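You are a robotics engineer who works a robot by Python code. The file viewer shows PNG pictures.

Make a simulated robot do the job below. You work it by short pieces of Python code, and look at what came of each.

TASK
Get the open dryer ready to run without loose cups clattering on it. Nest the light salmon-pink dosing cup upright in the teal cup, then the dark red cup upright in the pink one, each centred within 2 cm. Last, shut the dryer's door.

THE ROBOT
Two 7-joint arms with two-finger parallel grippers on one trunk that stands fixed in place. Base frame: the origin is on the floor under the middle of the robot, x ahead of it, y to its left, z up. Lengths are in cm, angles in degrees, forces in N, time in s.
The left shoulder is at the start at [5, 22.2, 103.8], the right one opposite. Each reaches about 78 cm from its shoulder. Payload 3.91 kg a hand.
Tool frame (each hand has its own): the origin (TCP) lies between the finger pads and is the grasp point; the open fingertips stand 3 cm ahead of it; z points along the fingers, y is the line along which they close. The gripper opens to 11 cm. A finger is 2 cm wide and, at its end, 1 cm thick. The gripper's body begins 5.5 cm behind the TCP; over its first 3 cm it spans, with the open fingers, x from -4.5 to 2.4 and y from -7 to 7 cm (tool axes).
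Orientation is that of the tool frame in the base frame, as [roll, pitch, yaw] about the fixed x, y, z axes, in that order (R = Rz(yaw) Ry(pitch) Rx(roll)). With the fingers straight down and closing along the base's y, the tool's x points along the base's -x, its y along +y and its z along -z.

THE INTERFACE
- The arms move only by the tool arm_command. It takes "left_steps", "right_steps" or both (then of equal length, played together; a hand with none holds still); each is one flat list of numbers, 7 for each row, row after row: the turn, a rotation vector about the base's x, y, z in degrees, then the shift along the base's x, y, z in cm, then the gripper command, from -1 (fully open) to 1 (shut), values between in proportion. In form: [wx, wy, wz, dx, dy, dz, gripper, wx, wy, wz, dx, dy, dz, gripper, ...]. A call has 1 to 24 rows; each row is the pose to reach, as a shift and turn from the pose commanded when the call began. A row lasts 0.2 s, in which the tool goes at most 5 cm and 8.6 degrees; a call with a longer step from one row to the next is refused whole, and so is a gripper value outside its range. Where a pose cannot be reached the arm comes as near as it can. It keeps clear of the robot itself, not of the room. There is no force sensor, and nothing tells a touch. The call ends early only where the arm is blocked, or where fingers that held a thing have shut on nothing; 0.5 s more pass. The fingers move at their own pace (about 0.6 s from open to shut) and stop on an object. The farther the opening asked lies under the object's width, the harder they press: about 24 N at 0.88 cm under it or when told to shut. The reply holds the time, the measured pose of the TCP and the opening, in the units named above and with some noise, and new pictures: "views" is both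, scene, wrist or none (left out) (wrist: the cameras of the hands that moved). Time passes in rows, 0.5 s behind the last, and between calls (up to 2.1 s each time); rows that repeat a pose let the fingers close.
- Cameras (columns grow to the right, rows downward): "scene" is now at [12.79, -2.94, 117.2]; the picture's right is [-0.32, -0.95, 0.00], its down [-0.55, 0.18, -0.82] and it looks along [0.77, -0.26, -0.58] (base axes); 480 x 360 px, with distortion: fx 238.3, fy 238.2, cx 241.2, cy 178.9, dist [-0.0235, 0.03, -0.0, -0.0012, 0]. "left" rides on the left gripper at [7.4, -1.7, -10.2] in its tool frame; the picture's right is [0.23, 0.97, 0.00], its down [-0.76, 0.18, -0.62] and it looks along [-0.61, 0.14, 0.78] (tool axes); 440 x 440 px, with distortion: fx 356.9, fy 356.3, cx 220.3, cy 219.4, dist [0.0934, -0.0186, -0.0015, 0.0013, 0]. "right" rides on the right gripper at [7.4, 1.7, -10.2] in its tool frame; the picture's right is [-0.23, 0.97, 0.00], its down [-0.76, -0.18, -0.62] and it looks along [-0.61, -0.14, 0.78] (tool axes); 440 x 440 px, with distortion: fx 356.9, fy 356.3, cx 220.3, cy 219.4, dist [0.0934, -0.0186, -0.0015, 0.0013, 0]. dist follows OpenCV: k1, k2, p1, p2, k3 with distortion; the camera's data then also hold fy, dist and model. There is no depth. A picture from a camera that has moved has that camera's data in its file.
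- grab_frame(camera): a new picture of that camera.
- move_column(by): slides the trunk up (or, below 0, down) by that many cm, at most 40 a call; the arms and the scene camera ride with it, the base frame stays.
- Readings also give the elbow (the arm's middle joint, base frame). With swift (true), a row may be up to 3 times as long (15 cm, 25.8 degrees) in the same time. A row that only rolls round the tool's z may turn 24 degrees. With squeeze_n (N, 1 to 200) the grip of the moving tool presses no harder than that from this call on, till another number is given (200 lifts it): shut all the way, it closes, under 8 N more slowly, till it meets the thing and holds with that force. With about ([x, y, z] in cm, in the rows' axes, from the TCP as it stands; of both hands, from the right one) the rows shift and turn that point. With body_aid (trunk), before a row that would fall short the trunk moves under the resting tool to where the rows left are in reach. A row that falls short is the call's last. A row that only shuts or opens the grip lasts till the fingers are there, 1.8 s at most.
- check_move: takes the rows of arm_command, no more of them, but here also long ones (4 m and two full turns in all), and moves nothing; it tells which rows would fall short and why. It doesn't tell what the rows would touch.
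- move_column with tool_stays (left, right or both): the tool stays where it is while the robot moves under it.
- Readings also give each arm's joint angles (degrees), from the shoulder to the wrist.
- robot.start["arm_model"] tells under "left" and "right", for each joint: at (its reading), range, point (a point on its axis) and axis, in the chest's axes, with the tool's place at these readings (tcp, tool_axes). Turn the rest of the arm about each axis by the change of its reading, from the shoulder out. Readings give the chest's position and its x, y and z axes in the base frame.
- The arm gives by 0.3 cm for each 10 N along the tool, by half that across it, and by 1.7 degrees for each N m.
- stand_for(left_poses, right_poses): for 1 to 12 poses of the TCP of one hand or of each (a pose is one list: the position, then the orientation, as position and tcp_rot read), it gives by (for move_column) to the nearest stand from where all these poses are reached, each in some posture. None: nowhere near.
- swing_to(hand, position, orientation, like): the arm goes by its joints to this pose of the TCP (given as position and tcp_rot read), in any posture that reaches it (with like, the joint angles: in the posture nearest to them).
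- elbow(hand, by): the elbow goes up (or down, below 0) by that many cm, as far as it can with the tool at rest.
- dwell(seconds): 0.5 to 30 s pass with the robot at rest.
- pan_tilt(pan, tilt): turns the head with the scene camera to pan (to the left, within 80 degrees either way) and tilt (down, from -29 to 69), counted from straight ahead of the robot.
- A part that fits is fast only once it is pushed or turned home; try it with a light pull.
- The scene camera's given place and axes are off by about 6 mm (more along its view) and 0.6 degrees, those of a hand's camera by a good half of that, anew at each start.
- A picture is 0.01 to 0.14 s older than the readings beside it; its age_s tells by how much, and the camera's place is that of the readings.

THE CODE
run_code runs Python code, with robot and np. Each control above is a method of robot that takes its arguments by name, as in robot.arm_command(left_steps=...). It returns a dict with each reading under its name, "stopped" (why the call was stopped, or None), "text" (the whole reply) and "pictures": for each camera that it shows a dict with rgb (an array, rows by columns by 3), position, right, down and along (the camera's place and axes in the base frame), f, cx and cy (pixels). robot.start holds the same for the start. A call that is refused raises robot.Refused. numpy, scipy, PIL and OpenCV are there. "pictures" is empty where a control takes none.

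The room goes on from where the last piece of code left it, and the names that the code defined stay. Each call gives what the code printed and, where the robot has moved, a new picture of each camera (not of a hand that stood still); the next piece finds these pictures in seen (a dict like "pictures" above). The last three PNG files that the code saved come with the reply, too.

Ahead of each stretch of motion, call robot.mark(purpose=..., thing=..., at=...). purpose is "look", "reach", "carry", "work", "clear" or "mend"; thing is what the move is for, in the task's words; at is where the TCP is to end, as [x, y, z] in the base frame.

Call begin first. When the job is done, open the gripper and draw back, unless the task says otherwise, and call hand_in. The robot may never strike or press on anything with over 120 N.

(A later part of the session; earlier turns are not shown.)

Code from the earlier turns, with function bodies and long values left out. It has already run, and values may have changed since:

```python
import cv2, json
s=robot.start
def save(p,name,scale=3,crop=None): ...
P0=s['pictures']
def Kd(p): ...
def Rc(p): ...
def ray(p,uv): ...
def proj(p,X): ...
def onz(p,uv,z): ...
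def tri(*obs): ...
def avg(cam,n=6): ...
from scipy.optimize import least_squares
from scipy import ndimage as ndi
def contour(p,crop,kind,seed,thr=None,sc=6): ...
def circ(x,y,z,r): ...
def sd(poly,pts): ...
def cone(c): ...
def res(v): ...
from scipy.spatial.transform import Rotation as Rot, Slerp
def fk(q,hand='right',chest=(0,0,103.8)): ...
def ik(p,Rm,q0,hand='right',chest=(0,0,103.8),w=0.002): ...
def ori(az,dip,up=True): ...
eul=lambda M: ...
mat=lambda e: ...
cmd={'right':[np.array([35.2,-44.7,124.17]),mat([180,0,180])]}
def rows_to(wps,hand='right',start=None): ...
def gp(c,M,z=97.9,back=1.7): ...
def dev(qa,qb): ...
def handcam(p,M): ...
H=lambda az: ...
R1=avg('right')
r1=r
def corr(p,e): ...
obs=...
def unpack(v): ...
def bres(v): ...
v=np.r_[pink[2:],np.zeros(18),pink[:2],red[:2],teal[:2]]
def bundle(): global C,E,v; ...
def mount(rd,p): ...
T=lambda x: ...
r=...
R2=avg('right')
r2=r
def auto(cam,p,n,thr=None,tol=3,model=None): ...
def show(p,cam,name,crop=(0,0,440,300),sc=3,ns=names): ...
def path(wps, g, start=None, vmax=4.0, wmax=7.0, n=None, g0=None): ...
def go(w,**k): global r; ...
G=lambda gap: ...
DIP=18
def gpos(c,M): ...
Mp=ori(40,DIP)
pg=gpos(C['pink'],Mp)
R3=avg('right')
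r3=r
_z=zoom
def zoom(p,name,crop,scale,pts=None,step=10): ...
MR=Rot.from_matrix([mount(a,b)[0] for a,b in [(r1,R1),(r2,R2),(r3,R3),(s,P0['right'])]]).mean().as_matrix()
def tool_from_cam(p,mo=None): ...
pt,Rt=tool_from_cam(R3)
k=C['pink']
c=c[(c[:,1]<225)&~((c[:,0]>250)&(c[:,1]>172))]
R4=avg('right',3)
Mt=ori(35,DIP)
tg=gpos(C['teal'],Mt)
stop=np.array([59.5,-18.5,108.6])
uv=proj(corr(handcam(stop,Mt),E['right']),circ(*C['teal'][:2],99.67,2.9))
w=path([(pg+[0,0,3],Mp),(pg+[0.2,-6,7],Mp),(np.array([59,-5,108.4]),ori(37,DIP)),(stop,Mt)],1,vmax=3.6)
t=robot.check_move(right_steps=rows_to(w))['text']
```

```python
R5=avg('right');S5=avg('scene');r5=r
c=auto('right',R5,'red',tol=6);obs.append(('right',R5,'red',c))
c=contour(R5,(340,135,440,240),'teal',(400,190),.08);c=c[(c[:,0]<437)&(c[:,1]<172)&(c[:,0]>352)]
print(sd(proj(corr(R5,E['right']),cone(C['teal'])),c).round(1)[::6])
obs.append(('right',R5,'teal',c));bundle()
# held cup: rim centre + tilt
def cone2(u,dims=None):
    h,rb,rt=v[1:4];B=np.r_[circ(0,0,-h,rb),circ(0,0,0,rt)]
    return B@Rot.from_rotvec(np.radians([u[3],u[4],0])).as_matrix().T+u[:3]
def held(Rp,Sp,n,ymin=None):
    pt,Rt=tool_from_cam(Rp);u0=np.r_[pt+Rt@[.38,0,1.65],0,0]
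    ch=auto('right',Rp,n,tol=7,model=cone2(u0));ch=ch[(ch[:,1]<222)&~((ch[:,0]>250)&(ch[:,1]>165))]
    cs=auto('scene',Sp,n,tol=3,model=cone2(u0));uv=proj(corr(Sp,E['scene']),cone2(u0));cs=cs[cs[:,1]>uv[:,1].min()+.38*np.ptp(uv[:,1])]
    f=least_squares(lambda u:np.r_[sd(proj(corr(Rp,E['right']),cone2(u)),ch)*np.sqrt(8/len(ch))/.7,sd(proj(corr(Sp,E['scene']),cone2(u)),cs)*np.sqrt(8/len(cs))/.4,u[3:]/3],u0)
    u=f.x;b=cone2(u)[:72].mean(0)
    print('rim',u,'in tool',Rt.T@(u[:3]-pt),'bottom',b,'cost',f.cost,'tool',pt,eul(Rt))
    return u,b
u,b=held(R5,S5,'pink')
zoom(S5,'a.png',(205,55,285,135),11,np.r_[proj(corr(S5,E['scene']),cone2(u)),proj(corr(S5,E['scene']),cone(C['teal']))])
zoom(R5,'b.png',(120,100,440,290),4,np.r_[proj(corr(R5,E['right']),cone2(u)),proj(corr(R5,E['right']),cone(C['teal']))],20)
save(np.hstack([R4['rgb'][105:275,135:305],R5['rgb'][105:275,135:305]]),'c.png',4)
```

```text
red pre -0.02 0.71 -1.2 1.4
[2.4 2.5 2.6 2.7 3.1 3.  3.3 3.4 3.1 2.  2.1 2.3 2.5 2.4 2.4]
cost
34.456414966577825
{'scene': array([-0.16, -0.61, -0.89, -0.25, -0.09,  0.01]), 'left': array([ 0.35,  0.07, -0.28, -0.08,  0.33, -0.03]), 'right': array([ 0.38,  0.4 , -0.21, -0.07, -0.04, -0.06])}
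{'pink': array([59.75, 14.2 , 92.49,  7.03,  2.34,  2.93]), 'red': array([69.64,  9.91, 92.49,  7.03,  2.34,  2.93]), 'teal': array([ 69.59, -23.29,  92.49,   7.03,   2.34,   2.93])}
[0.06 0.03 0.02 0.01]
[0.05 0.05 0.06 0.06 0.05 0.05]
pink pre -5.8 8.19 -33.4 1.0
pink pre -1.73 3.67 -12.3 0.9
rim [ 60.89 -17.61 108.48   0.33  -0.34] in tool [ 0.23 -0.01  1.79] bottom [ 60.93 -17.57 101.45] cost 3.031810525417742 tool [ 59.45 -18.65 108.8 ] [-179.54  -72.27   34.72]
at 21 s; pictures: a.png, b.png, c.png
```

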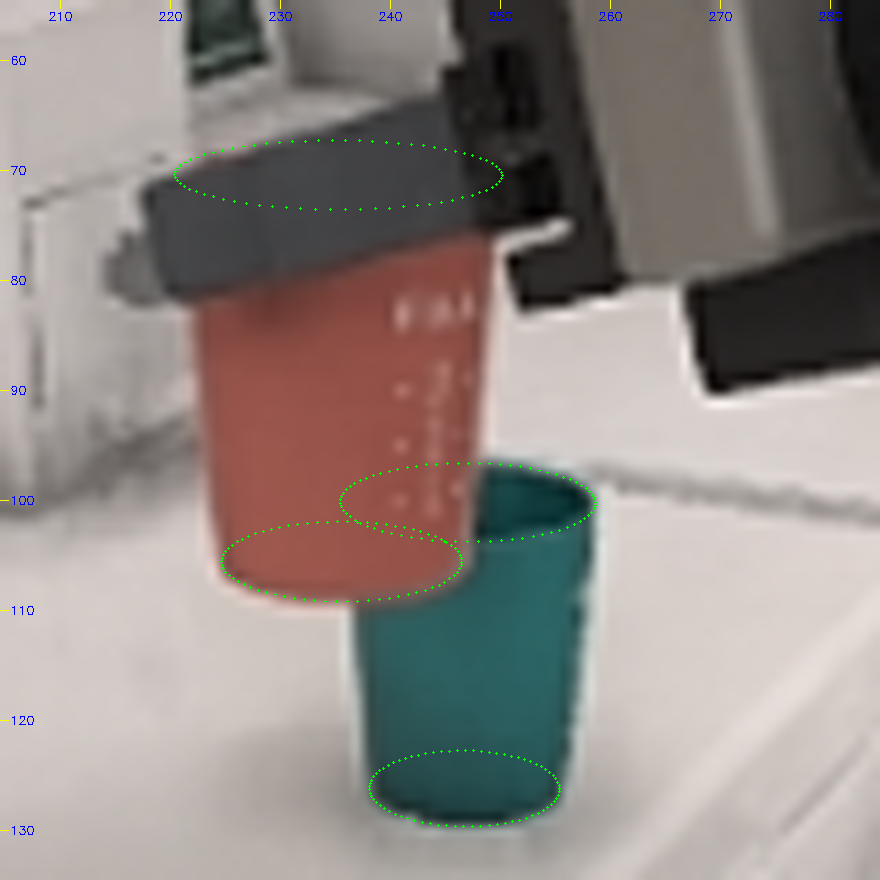

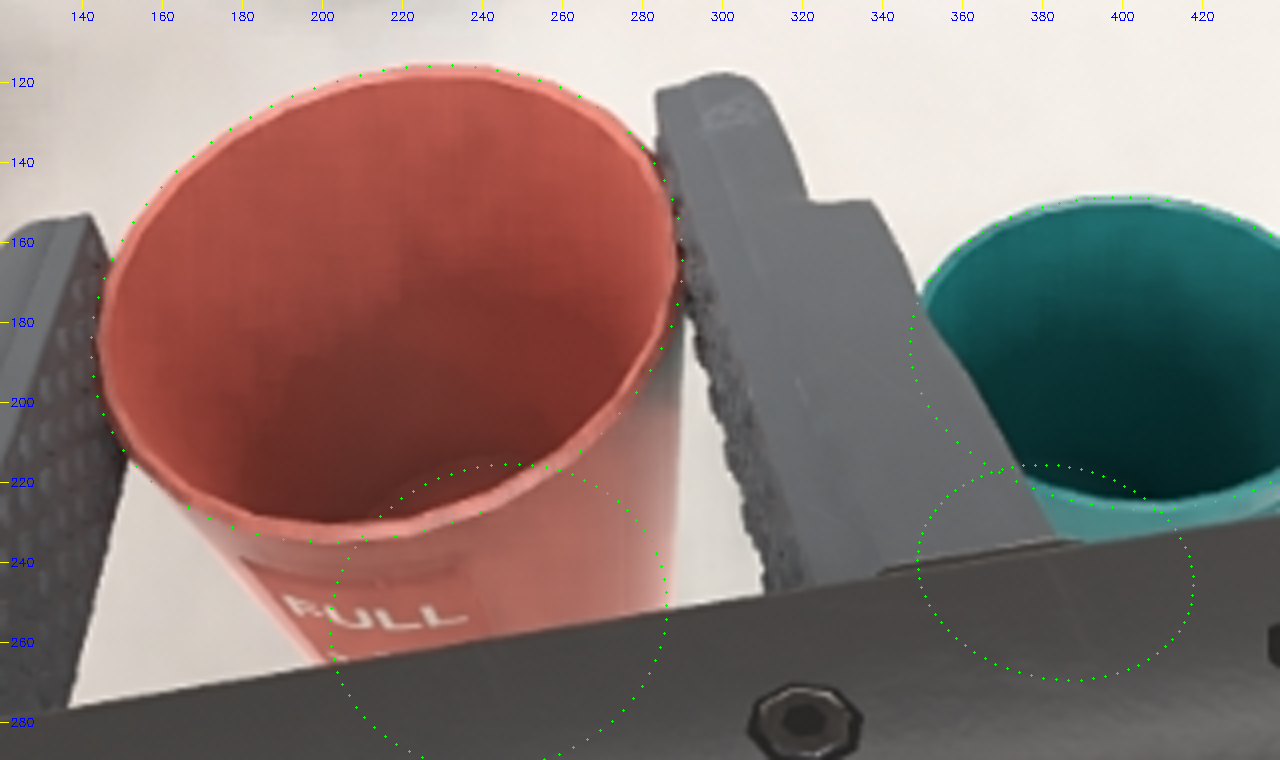

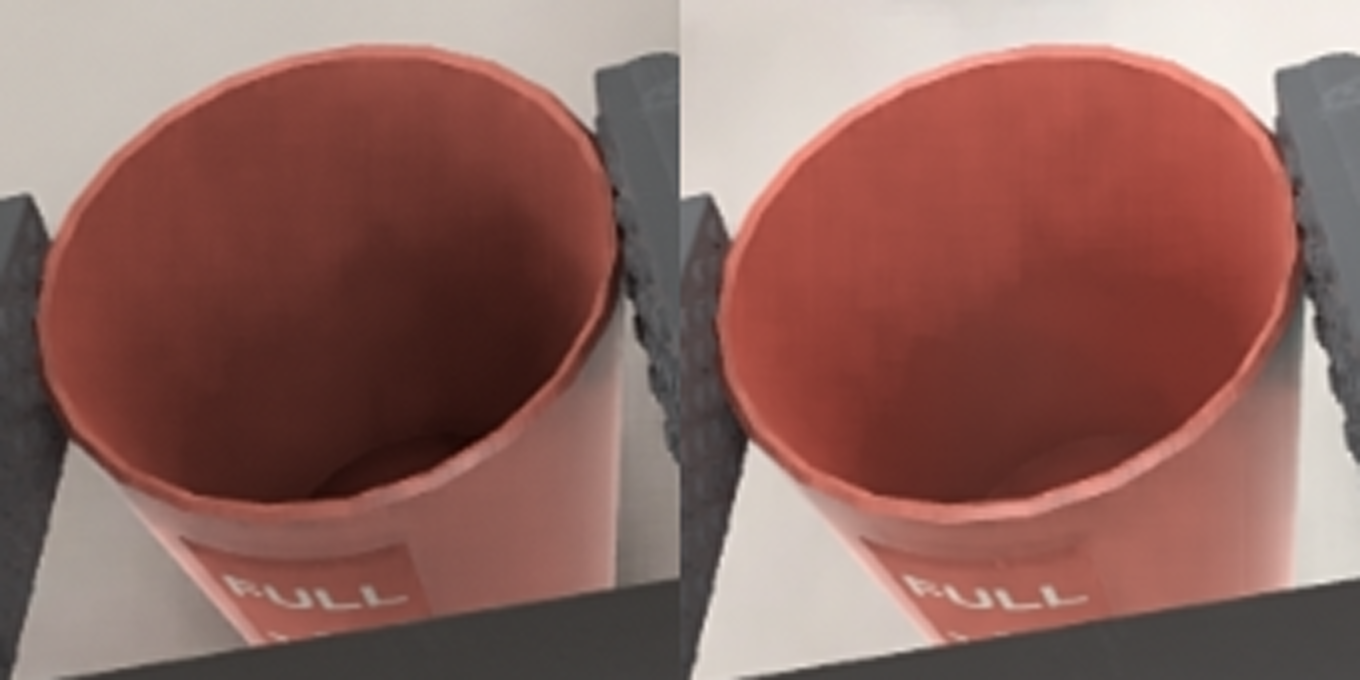

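```python
RI=2.745
def rimfit(p,cam,X0,mask=None,rad=RI,win=3.0,fixz=None,verbose=True):
    pc=corr(p,E[cam]);im=p['rgb'].astype(float).mean(2);im=np.log(im+8)
    X=np.array(X0,float)
    for it in range(3):
        uv=proj(pc,circ(*X,rad));tn=np.roll(uv,-1,0)-np.roll(uv,1,0);nm=np.c_[tn[:,1],-tn[:,0]];nm/=np.linalg.norm(nm,axis=1)[:,None]
        nm*=np.sign(((uv-uv.mean(0))*nm).sum(1))[:,None]
        ss=np.arange(-win,(1.2 if it else 1.5)+.01,.1);pts=[]
        for a,n_ in zip(uv,nm):
            if not(3<a[0]<436 and 3<a[1]<436) or (mask and not mask(a)):continue
            q=a+ss[:,None]*n_;g=np.gradient(ndi.map_coordinates(im,[q[:,1],q[:,0]],order=3,mode='nearest'))
            pk=[i for i in range(1,len(g)-1) if g[i]>=g[i-1] and g[i]>g[i+1] and g[i]>.35*g.max() and g[i]>.004]
            if pk:pts.append(q[pk[0]])
        pts=np.array(pts)
        f=least_squares(lambda x:np.r_[sd(proj(pc,circ(*x,rad)),pts),0 if fixz is None else (x[2]-fixz)*300],X,loss='soft_l1',f_scale=.3);X=f.x
    if verbose:print(X,len(pts),np.std(f.fun).round(2))
    return X,pts
rim=lambda k:np.array([k[0],k[1],k[2]+k[3]])
Xp,pp=rimfit(R5,'right',u[:3])
mk=lambda a:a[0]>352+(a[1]-172)*0.58
Xt,ptl=rimfit(R5,'right',rim(C['teal']),mask=mk)
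rimfit(R5,'right',rim(C['teal']),mask=mk,fixz=99.6)
print('R1 teal');rimfit(R1,'right',[69.27,-23.43,99.67])
print('R3 pink');rimfit(R3,'right',rim(C['pink']))
print('R2');rimfit(R2,'right',rim(C['pink']));rimfit(R2,'right',rim(C['red']))
zoom(R5,'b.png',(120,100,440,290),4,np.r_[pp,ptl],20)
```

```text
[ 60.86 -17.68 108.56] 72 0.38
[ 69.4  -23.32  99.77] 36 0.15
[ 69.52 -23.3   99.6 ] 36 0.19
R1 teal
[ 69.24 -23.51  99.72] 72 0.35
R3 pink
[59.72 14.18 99.56] 72 0.18
R2
[59.58 13.75 99.81] 72 0.2
[ 69.1    9.19 100.02] 72 0.29
at 21 s; pictures: b.png
```

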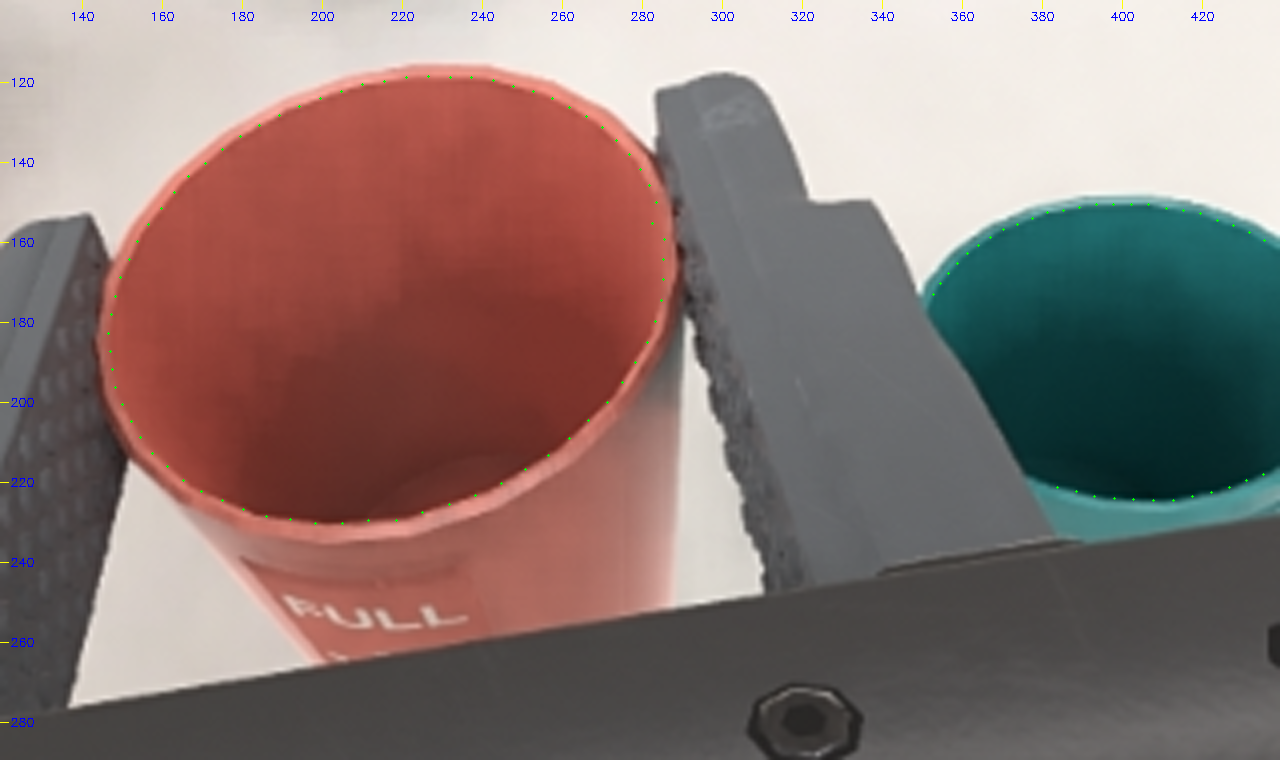

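```python
TE=np.array([69.45,-23.34,99.63])
p=cmd['right'][0]+[8.56,-5.70,-1.1]
w=path([(p+[-2.2,1.5,.7],Mt),(p,Mt)],1,vmax=3.4)
go(w,views='both')
R6=avg('right',4);S6=avg('scene');r6=r
Xp,pp=rimfit(R6,'right',Xp+[8.56,-5.7,-1.1])
zoom(S6,'a.png',(220,60,280,135),13)
def lat(Sp,rows,kind,x0=228,x1=268):
    im=Sp['rgb'].astype(float);o=[]
    for y in rows:
        l=im[y,x0:x1];f=(l[:,0]-l[:,1])*(1 if kind=='red' else -1);f=ndi.zoom(f,10,order=3,grid_mode=True,mode='nearest')
        b0=(f[:15].mean()+f[-15:].mean())/2;i=np.where(f>b0+(f.max()-b0)*.45)[0];a,b=(i[[0,-1]]+.5)/10-.5+x0;o.append((y,round((a+b)/2,2),round(b-a,1)))
    return np.array(o)
print(lat(S6,range(82,96,3),'red'));print(lat(S6,range(103,126,4),'teal'))
```

```text
None [68.12, -23.96, 107.57] [-179.6, -72.3, 34.7] 5.78 [91.1, 46.4, -72.5, 68.3, -74.1, 37.7, -22.1] [26.96, -42.43, 105.04] [-0.06, 0.11, 103.96]
[ 69.62 -23.19 107.2 ] 69 0.39
[[ 82.  246.   22.1]
 [ 85.  245.9  21.5]
 [ 88.  245.9  20.9]
 [ 91.  245.9  20.3]
 [ 94.  245.8  19.7]]
[[103.   247.15  22.4 ]
 [107.   247.2   21.3 ]
 [111.   247.3   20.7 ]
 [115.   247.3   19.9 ]
 [119.   247.3   18.9 ]
 [123.   247.3   18.1 ]]
at 23 s; pictures: scene, right, a.png
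```

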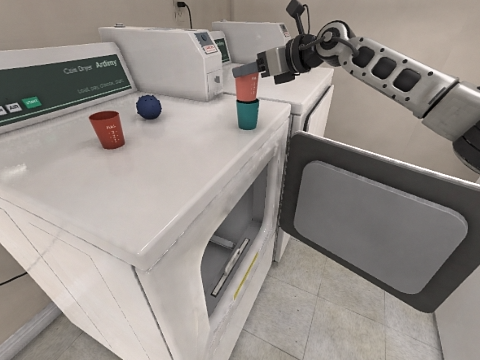

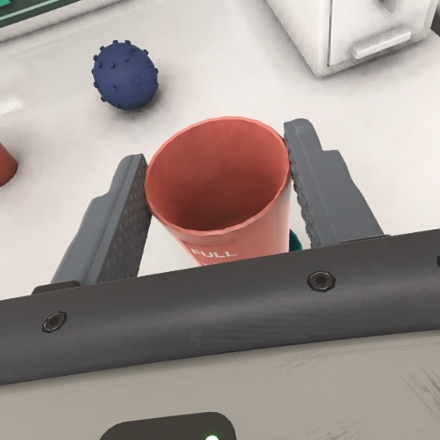

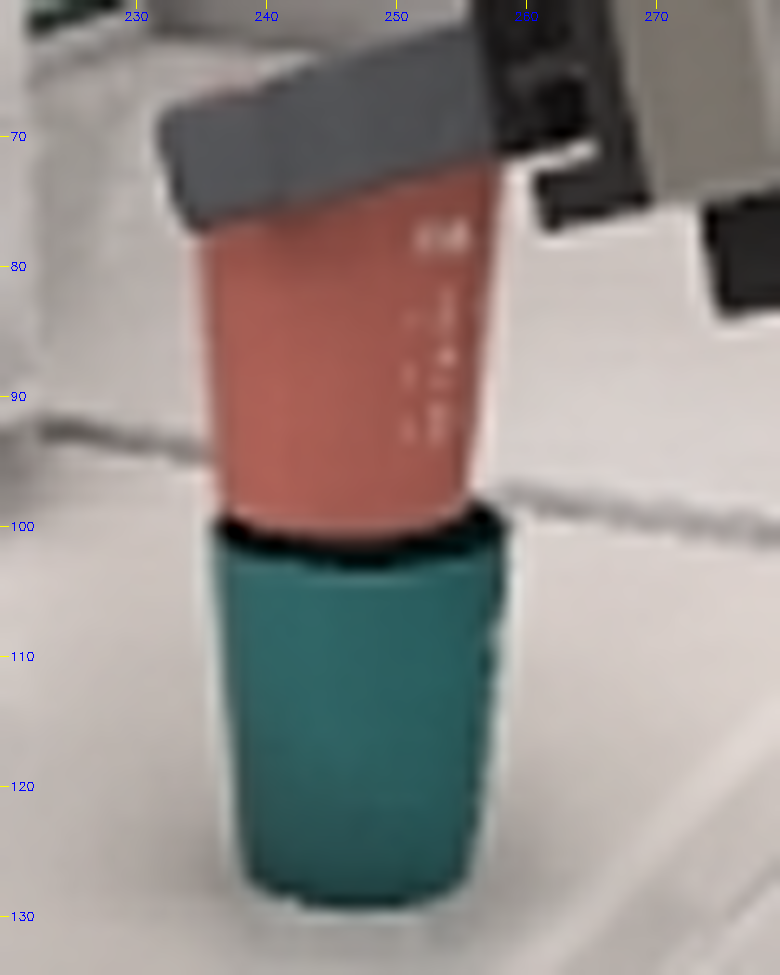

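```python
pc=corr(R6,E['right'])
zoom(R6,'a.png',(270,215,320,265),18,np.r_[proj(pc,circ(*TE,2.9)),proj(pc,circ(*TE,RI))])
u,b=held(R6,S6,'pink')
print(cmd['right'][0])
print(proj(corr(S6,E['scene']),TE),proj(corr(S6,E['scene']),b))
```

```text
pink pre -5.97 8.23 -33.4 1.1
pink pre -1.02 3.26 -10.2 2.5
rim [ 69.7  -23.05 107.03   0.25  -0.66] in tool [ 0.17 -0.05  1.9 ] bottom [ 69.79 -23.02 100.  ] cost 10.571670944696137 tool [ 68.21 -24.16 107.45] [-179.46  -72.22   34.61]
[ 68.06 -24.2  107.5 ]
[247.45  99.66] [245.82  97.93]
at 23 s; pictures: a.png
```

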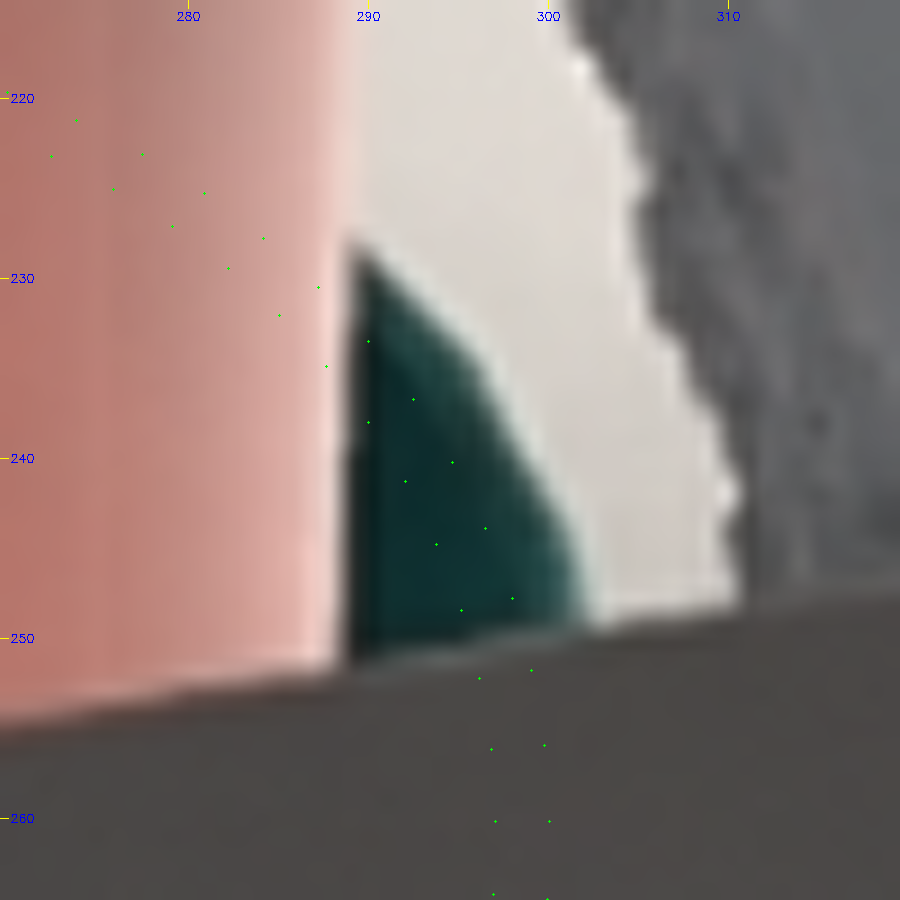

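```python
edge=np.array([(289.3,227.8),(292.5,231),(296,234.8),(298.6,239.5),(301,244),(302.3,248.5)])
Bp=np.array([69.66,-23.15])
rS=np.cross(np.r_[TE[:2]-S6['position'][:2],0],[0,0,1]);rS=rS[:2]/np.linalg.norm(rS)
f=least_squares(lambda x:np.r_[sd(proj(pc,circ(x[0],x[1],99.63,2.9)),edge)/np.sqrt(6),((x-Bp)@rS-0.36)/.06],TE[:2]);print(f.x,f.x-Bp,f.fun,rS,np.sqrt(np.diag(np.linalg.inv(f.jac.T@f.jac))),f.jac[:6].mean(0))
```

```text
[ 69.6  -23.51] [-0.06 -0.36] [ 0.02 -0.01  0.09 -0.06  0.03 -0.08 -0.02] [-0.34 -0.94] [0.07 0.05] [-5.61  4.38]
at 23 s; pictures: none, as the robot has not moved
```

```python
p=cmd['right'][0]+[-0.07,-0.35,0]
go([(p+[0,0,-.1],Mt,1),(p+[0,0,-.6],Mt,1),(p+[0,0,-1.2],Mt,1),(p+[0,0,-1.8],Mt,1)],views='both')
R7=avg('right',4);S7=avg('scene');r7=r
zoom(S7,'a.png',(220,60,280,135),13)
print(lat(S7,range(87,100,3),'red'));print(lat(S7,range(107,126,4),'teal'))
Xp,pp=rimfit(R7,'right',Xp+[-.07,-.35,-1.8]);print(tool_from_cam(R7)[0])
```

```text
None [67.87, -24.71, 105.72] [-179.7, -72.2, 34.7] 5.78 [88.8, 47.8, -72.0, 69.5, -73.4, 36.4, -23.7] [26.58, -42.98, 104.08] [-0.07, 0.11, 103.96]
[[ 87.   248.55  22.2 ]
 [ 90.   248.4   21.5 ]
 [ 93.   248.35  20.8 ]
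 [ 96.   248.3   20.1 ]
 [ 99.   248.3   19.5 ]]
[[107.   247.75  21.4 ]
 [111.   247.7   20.5 ]
 [115.   247.7   19.7 ]
 [119.   247.65  18.8 ]
 [123.   247.6   17.9 ]]
[ 69.45 -23.75 105.34] 35 1.03
[ 67.92 -24.85 105.72]
at 24 s; pictures: scene, right, a.png
```

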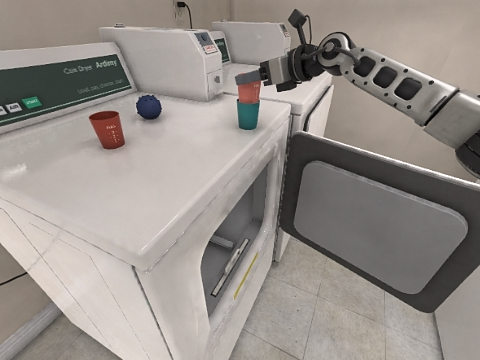

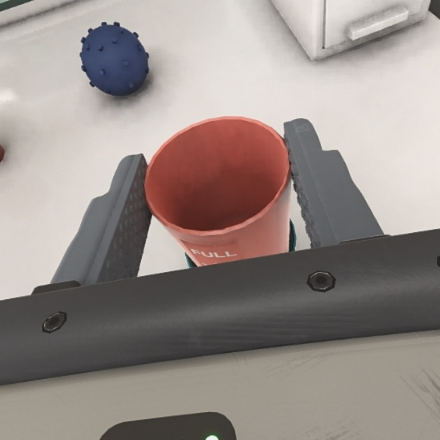

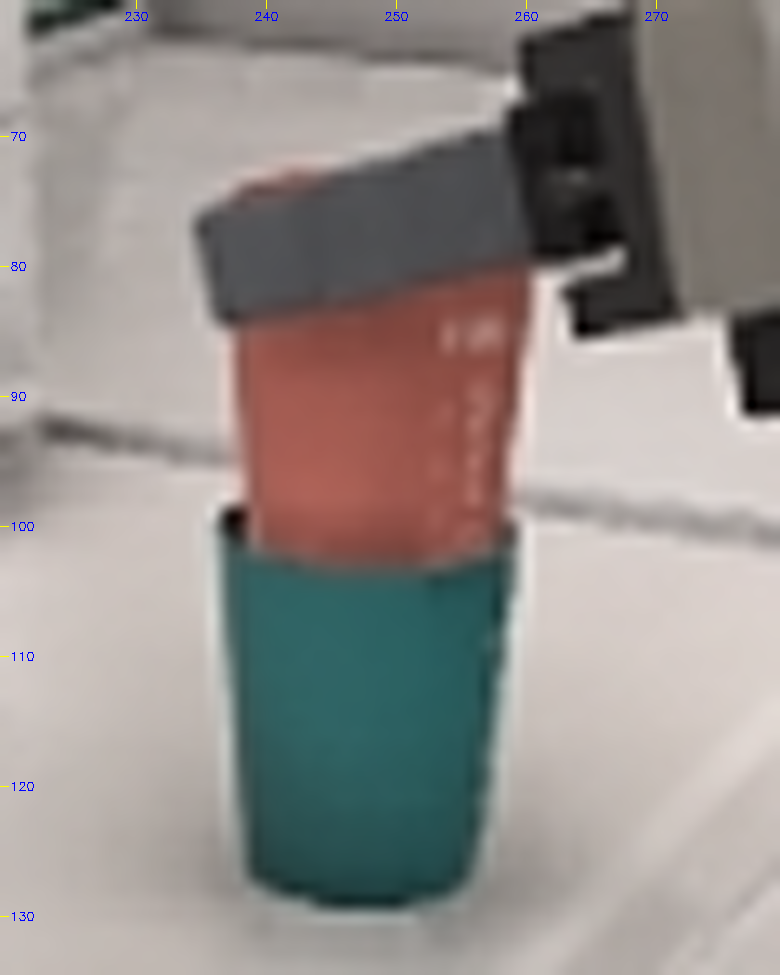

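```python
p=cmd['right'][0]+[0.04,0.1,0]
go([(p+[0,0,-dz],Mt,1) for dz in [.8,1.8,2.7,3.25,3.55]],views='both')
R8=avg('right',4);S8=avg('scene');r8=r
zoom(S8,'a.png',(220,60,280,135),13)
print(lat(S8,range(107,126,4),'teal'));print(tool_from_cam(R8)[0])
save(np.hstack([R7['rgb'][105:275,135:305],R8['rgb'][105:275,135:305]]),'c.png',4)
```

```text
None [67.84, -24.54, 102.83] [179.1, -73.0, 35.7] 5.68 [85.2, 48.8, -73.0, 71.4, -72.3, 31.6, -26.0] [26.0, -43.45, 102.66] [-0.15, 0.13, 103.94]
[[107.   247.6   21.7 ]
 [111.   247.6   20.7 ]
 [115.   247.7   19.9 ]
 [119.   247.6   19.1 ]
 [123.   247.75  18.2 ]]
[ 67.94 -24.69 103.  ]
at 26 s; pictures: scene, right, a.png, c.png
```

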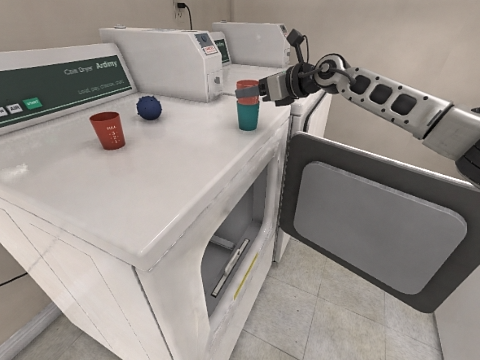

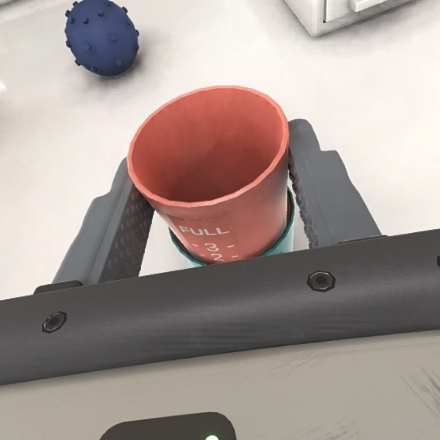

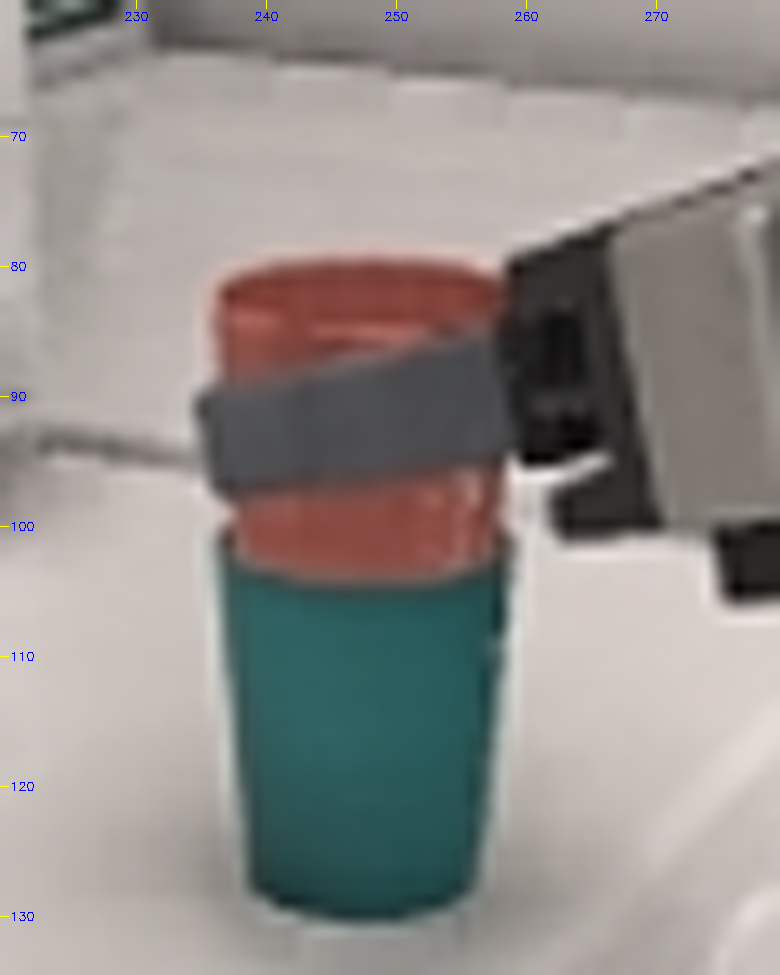

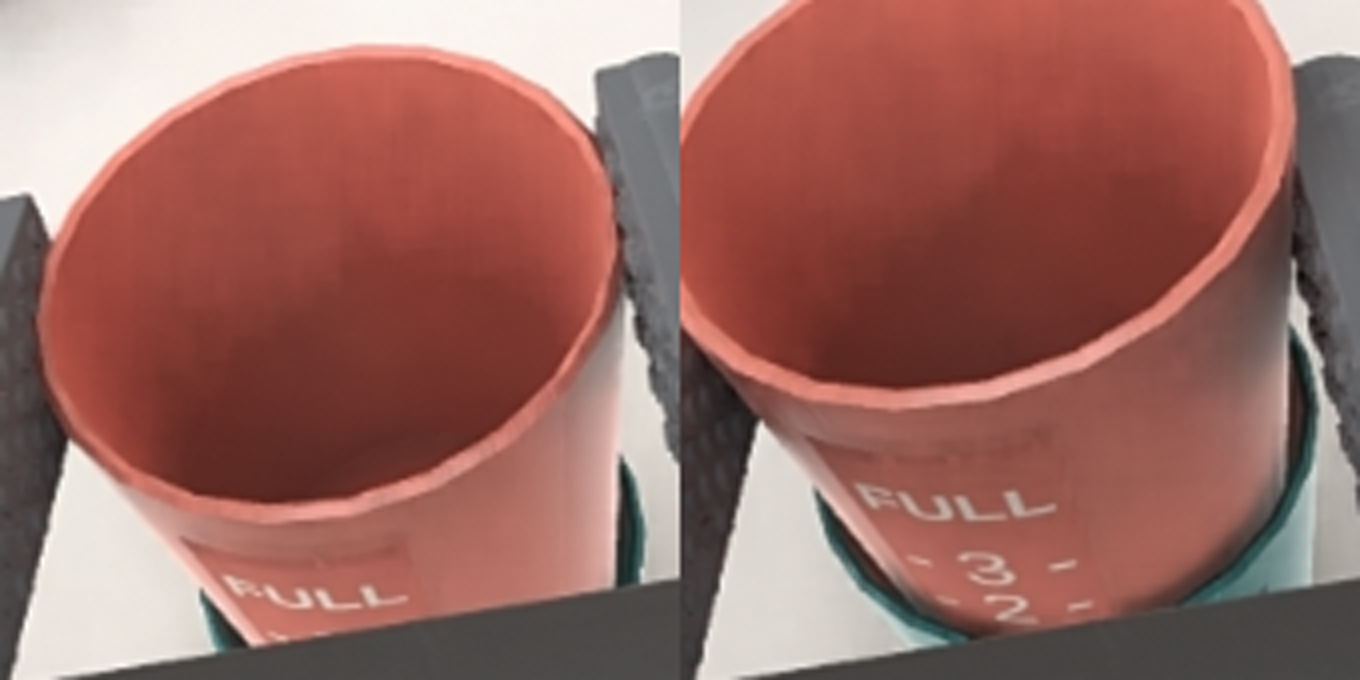

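```python
pc=corr(R8,E['right'])
ep=np.array([(131,160),(150,118),(220,89),(265,95),(284,125),(265,170),(200,205),(150,197)],float)
f=least_squares(lambda x:sd(proj(pc,circ(*x,RI)),ep),[69.4,-23.6,104.4]);print(f.x,f.fun)
Xp8,pp=rimfit(R8,'right',f.x,win=4)
zoom(R8,'a.png',(115,75,315,280),5.5,np.r_[pp,proj(pc,circ(Xp8[0],Xp8[1],99.63,2.9))])
def shift(a,b,crop):
    A=a['rgb'][crop[1]:crop[3],crop[0]:crop[2]].astype(np.float32).mean(2);B=b['rgb'][crop[1]:crop[3],crop[0]:crop[2]].astype(np.float32).mean(2)
    return cv2.findTransformECC(A,B,np.eye(2,3,dtype=np.float32),cv2.MOTION_TRANSLATION)[1][:,2]
for a,b in [(S5,S6),(S6,S7),(S7,S8)]: print('ball',shift(a,b,(130,88,170,126)),'door',shift(a,b,(280,125,330,180)),'teal',shift(a,b,(230,113,264,135)))
```

```text
[ 69.28 -23.82 104.43] [-1.61 -0.13 -1.2   2.42 -0.04 -2.53  0.88  1.87]
[ 69.49 -23.63 104.23] 72 0.16
ball [ 0.01 -0.05] door [ 0.01 -0.05] teal [ 0.3  -0.35]
ball [0.03 0.04] door [ 0.01 -0.01] teal [ 0.38 -0.15]
ball [0.29 0.84] door [-0.15  0.62] teal [0.07 0.99]
at 26 s; pictures: a.png
```

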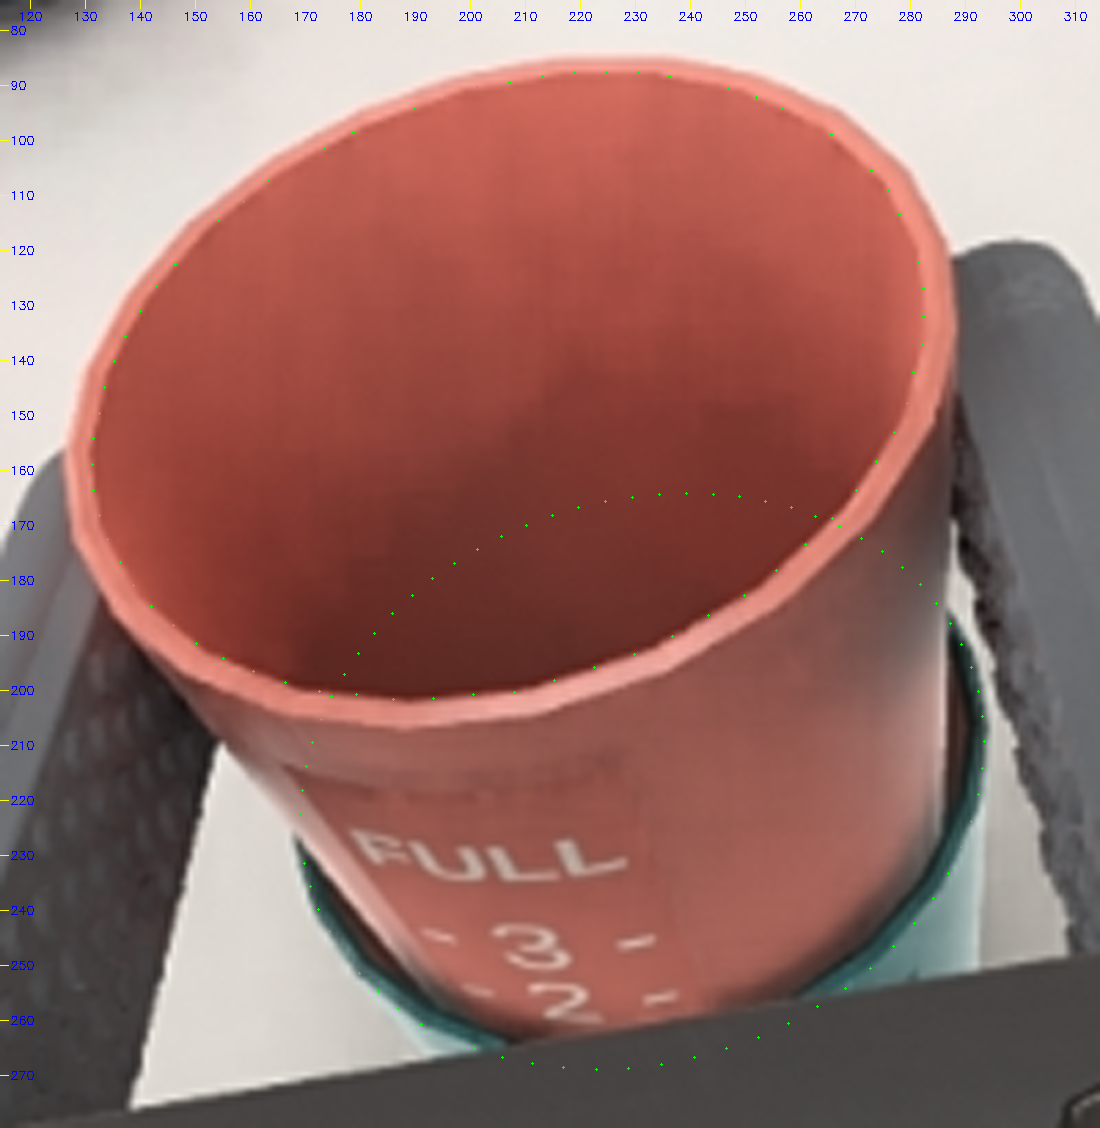

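```python
p=cmd['right'][0]+[0,0,.55]
back=p-H(35)*6.5+[0,0,2.5]
robot.mark(purpose='clear',thing='light salmon-pink dosing cup',at=back.tolist())
g=G(8.8)
w=[(p,Mt,g),(p,Mt,g)]+path([(back,Mt)],g,start=(p,Mt),vmax=3.4)
go(w,views='both')
R9=avg('right',4);S9=avg('scene');r9=r
zoom(S9,'a.png',(220,60,280,135),13)
save(R9,'b.png',2.5)
```

```text
None [62.7, -28.27, 105.1] [-179.3, -72.0, 34.2] 8.78 [86.8, 60.6, -71.9, 83.4, -72.0, 35.3, -21.5] [21.12, -47.15, 103.72] [0.03, 0.1, 104.03]
at 27 s; pictures: scene, right, a.png, b.png
```

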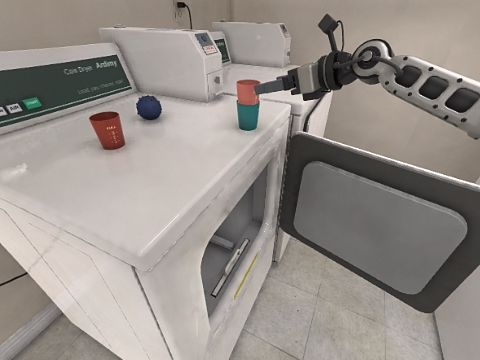

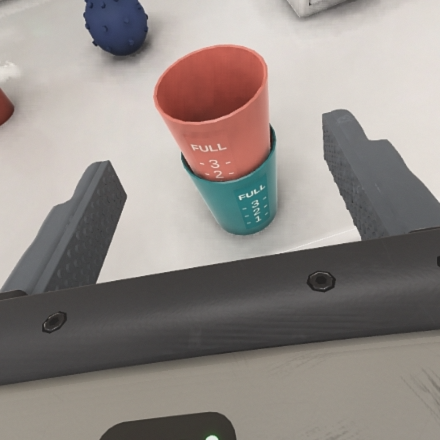

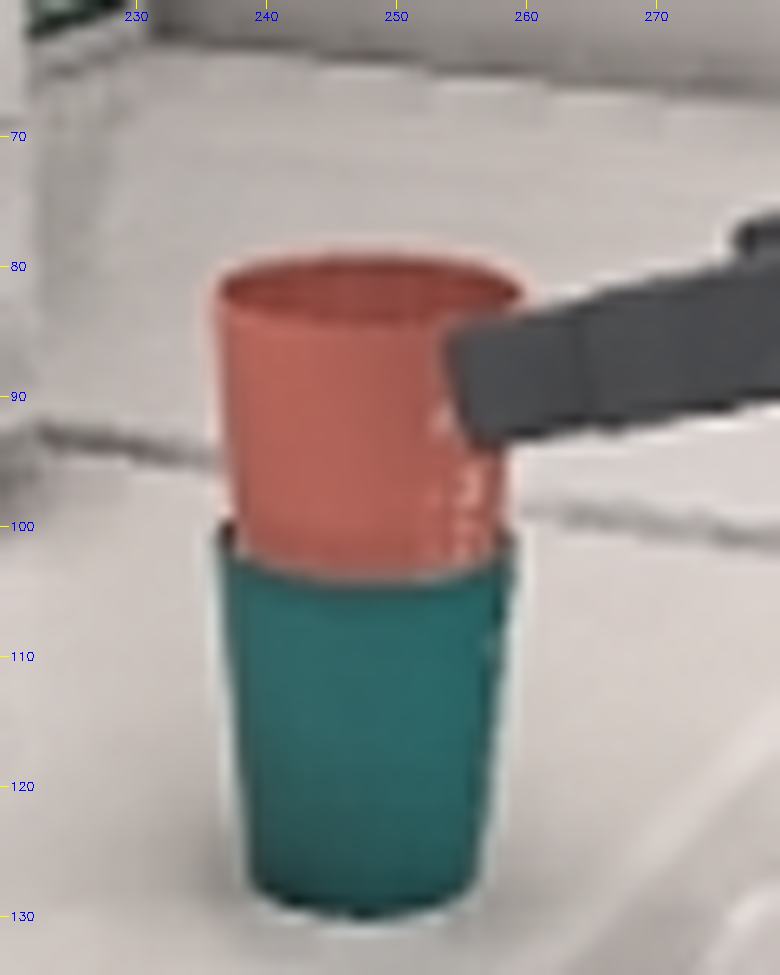

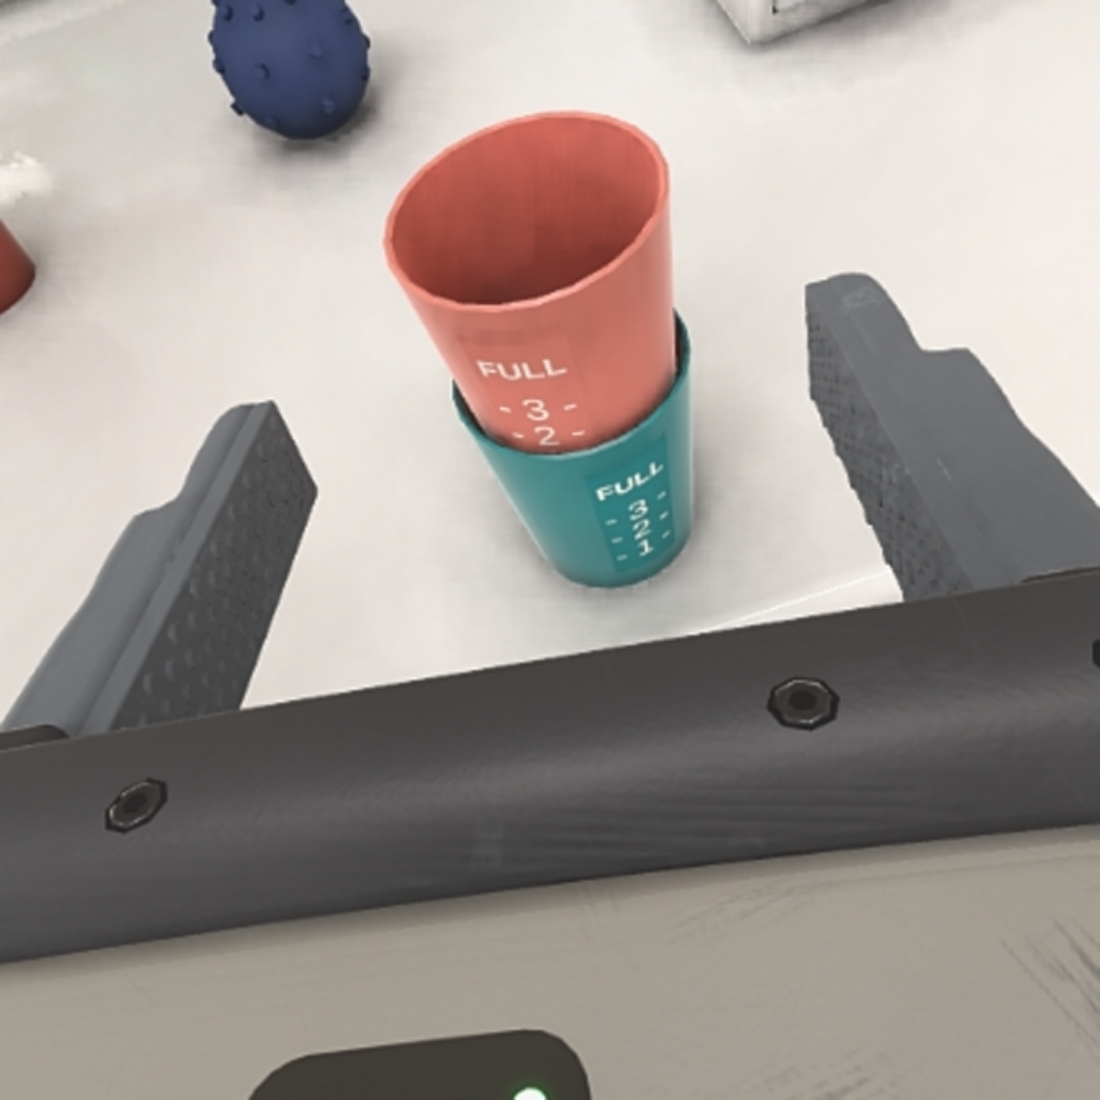

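```python
XP9,pp=rimfit(R9,'right',Xp8,win=5);print(tool_from_cam(R9)[0]-cmd['right'][0])
pc=corr(R9,E['right'])
zoom(R9,'a.png',(140,35,300,245),5,np.r_[pp,proj(pc,cone([XP9[0],XP9[1],92.63,7,2.32,2.9]))])
RD=np.array([69.53,9.8,92.6,7.0,2.33,2.9])
Mr=ori(35,DIP);rgp=gpos(RD,Mr)+[0,0.08,0];print(rgp)
w=path([(np.array([58.5,-20,107]),Mr),(np.array([59,-8,105.8]),Mr),(rgp-H(35)*7.5+[0,0,3],Mr),(rgp-H(35)*3.5+[0,0,1.2],Mr),(rgp,Mr)],G(8.8),vmax=3.6)
t=robot.check_move(right_steps=rows_to(w))['text'];print(t);assert 'every row' in t
robot.mark(purpose='reach',thing='dark red cup',at=rgp.tolist())
go(w,views='both')
R10=avg('right',4);r10=r
XR,pp=rimfit(R10,'right',rim(RD),win=6);pt,Rt=tool_from_cam(R10);print(Rt.T@(XR-pt),pt-cmd['right'][0])
zoom(R10,'b.png',(80,80,380,290),4,pp,20)
```

```text
[ 69.17 -23.68 104.17] 72 0.14
[-0.24 -0.23 -0.01]
[68.28  9.01 99.69]
every row is in reach
None [68.27, 9.26, 99.65] [179.8, -72.1, 35.3] 8.78 [89.0, 5.5, -84.6, 59.3, -133.0, 28.6, 41.6] [34.73, -22.74, 103.53] [0.08, -0.17, 103.96]
[69.5   9.75 99.65] 72 0.32
[0.41 0.06 1.4 ] [-0.01 -0.04 -0.01]
at 30 s; pictures: scene, right, a.png, b.png
```

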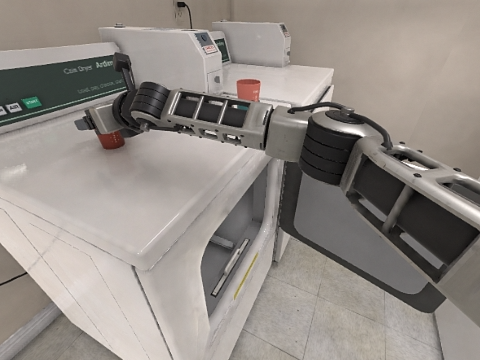

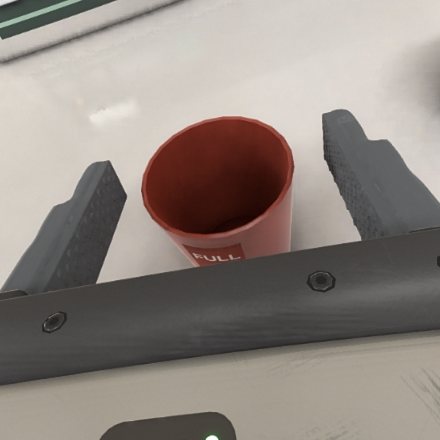

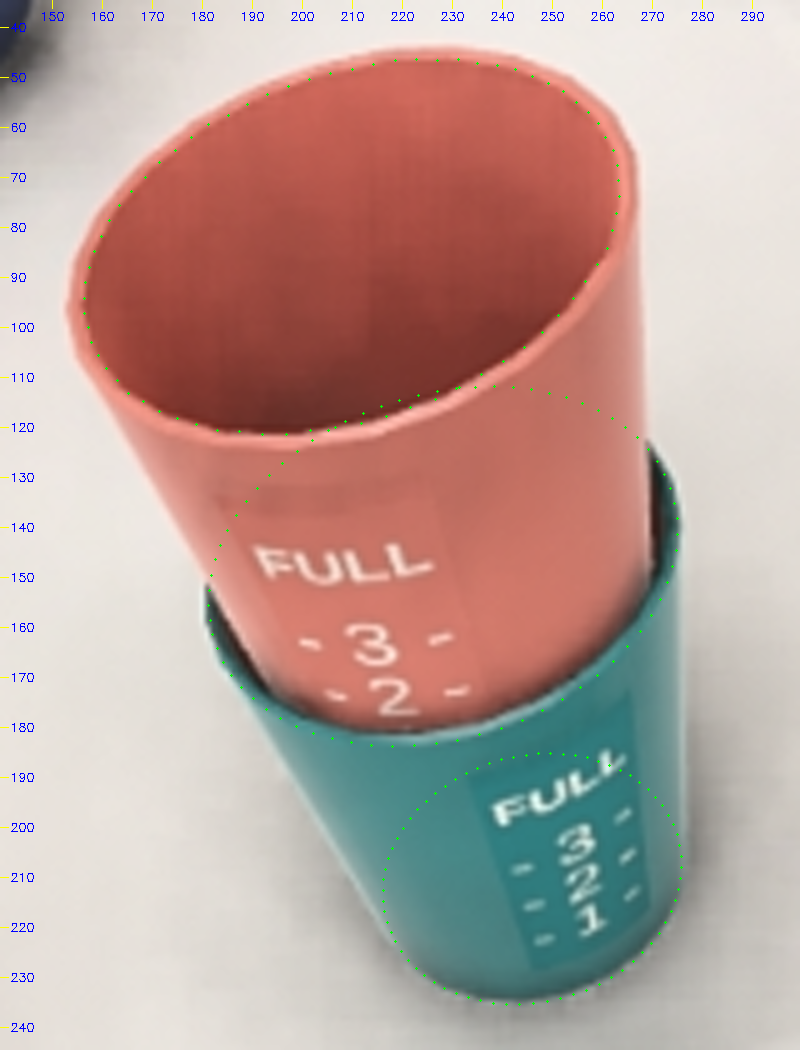

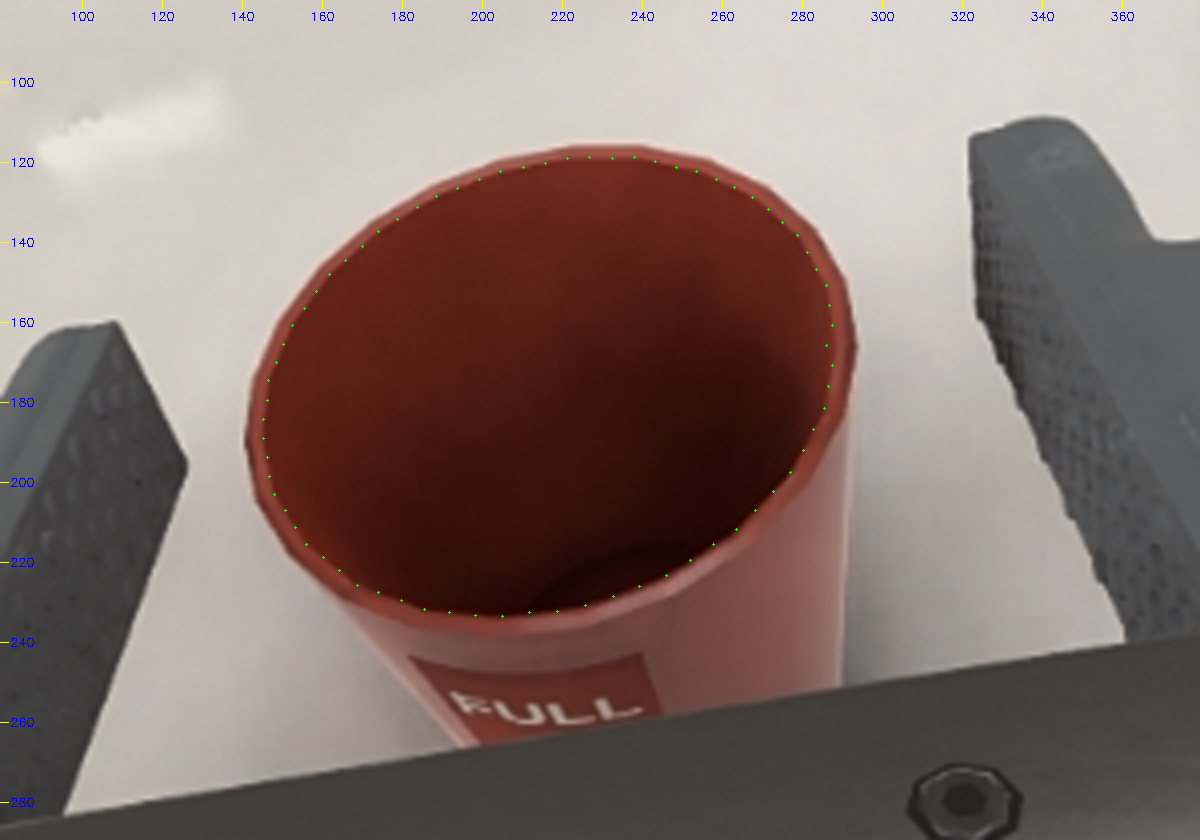

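```python
go([(cmd['right'][0],cmd['right'][1],1)],squeeze_n=12,views='wrist')
assert 5.4<r['right_finger_gap']<6
R11=avg('right',3)
hov=np.array([68.2,-24.33,111.8])
w=path([(rgp+[0,0,3],Mr),(rgp+[-.8,-5.5,7.5],Mr),(np.array([67,-7,112.3]),Mt),(np.array([67.6,-17,114.2]),Mt),(hov+[0,.6,2.2],Mt)],1,vmax=3.6)+[(hov+[0,0,1.3],Mt,1),(hov+[0,0,.5],Mt,1),(hov,Mt,1)]
for x in w:print(x[0])
t=robot.check_move(right_steps=rows_to(w))['text'];print(t)
```

```text
None [68.22, 9.07, 99.71] [179.6, -72.0, 35.3] 5.81 [88.9, 5.7, -84.5, 59.6, -133.2, 28.7, 41.7] [34.76, -23.21, 103.67] [0.07, -0.17, 103.96]
[ 68.28   9.01 101.76]
[ 68.1    7.93 104.5 ]
[ 67.59   4.52 106.6 ]
[ 67.33   1.46 108.46]
[ 67.14  -1.69 110.19]
[ 67.02  -4.96 111.63]
[ 67.02  -8.3  112.66]
[ 67.2  -11.75 113.54]
[ 67.47 -15.27 114.12]
[ 67.74 -18.78 114.2 ]
[ 68.06 -22.31 114.1 ]
[ 68.2  -23.73 114.  ]
[ 68.2  -24.33 113.1 ]
[ 68.2  -24.33 112.3 ]
[ 68.2  -24.33 111.8 ]
every row is in reach
at 32 s; pictures: scene, right
```

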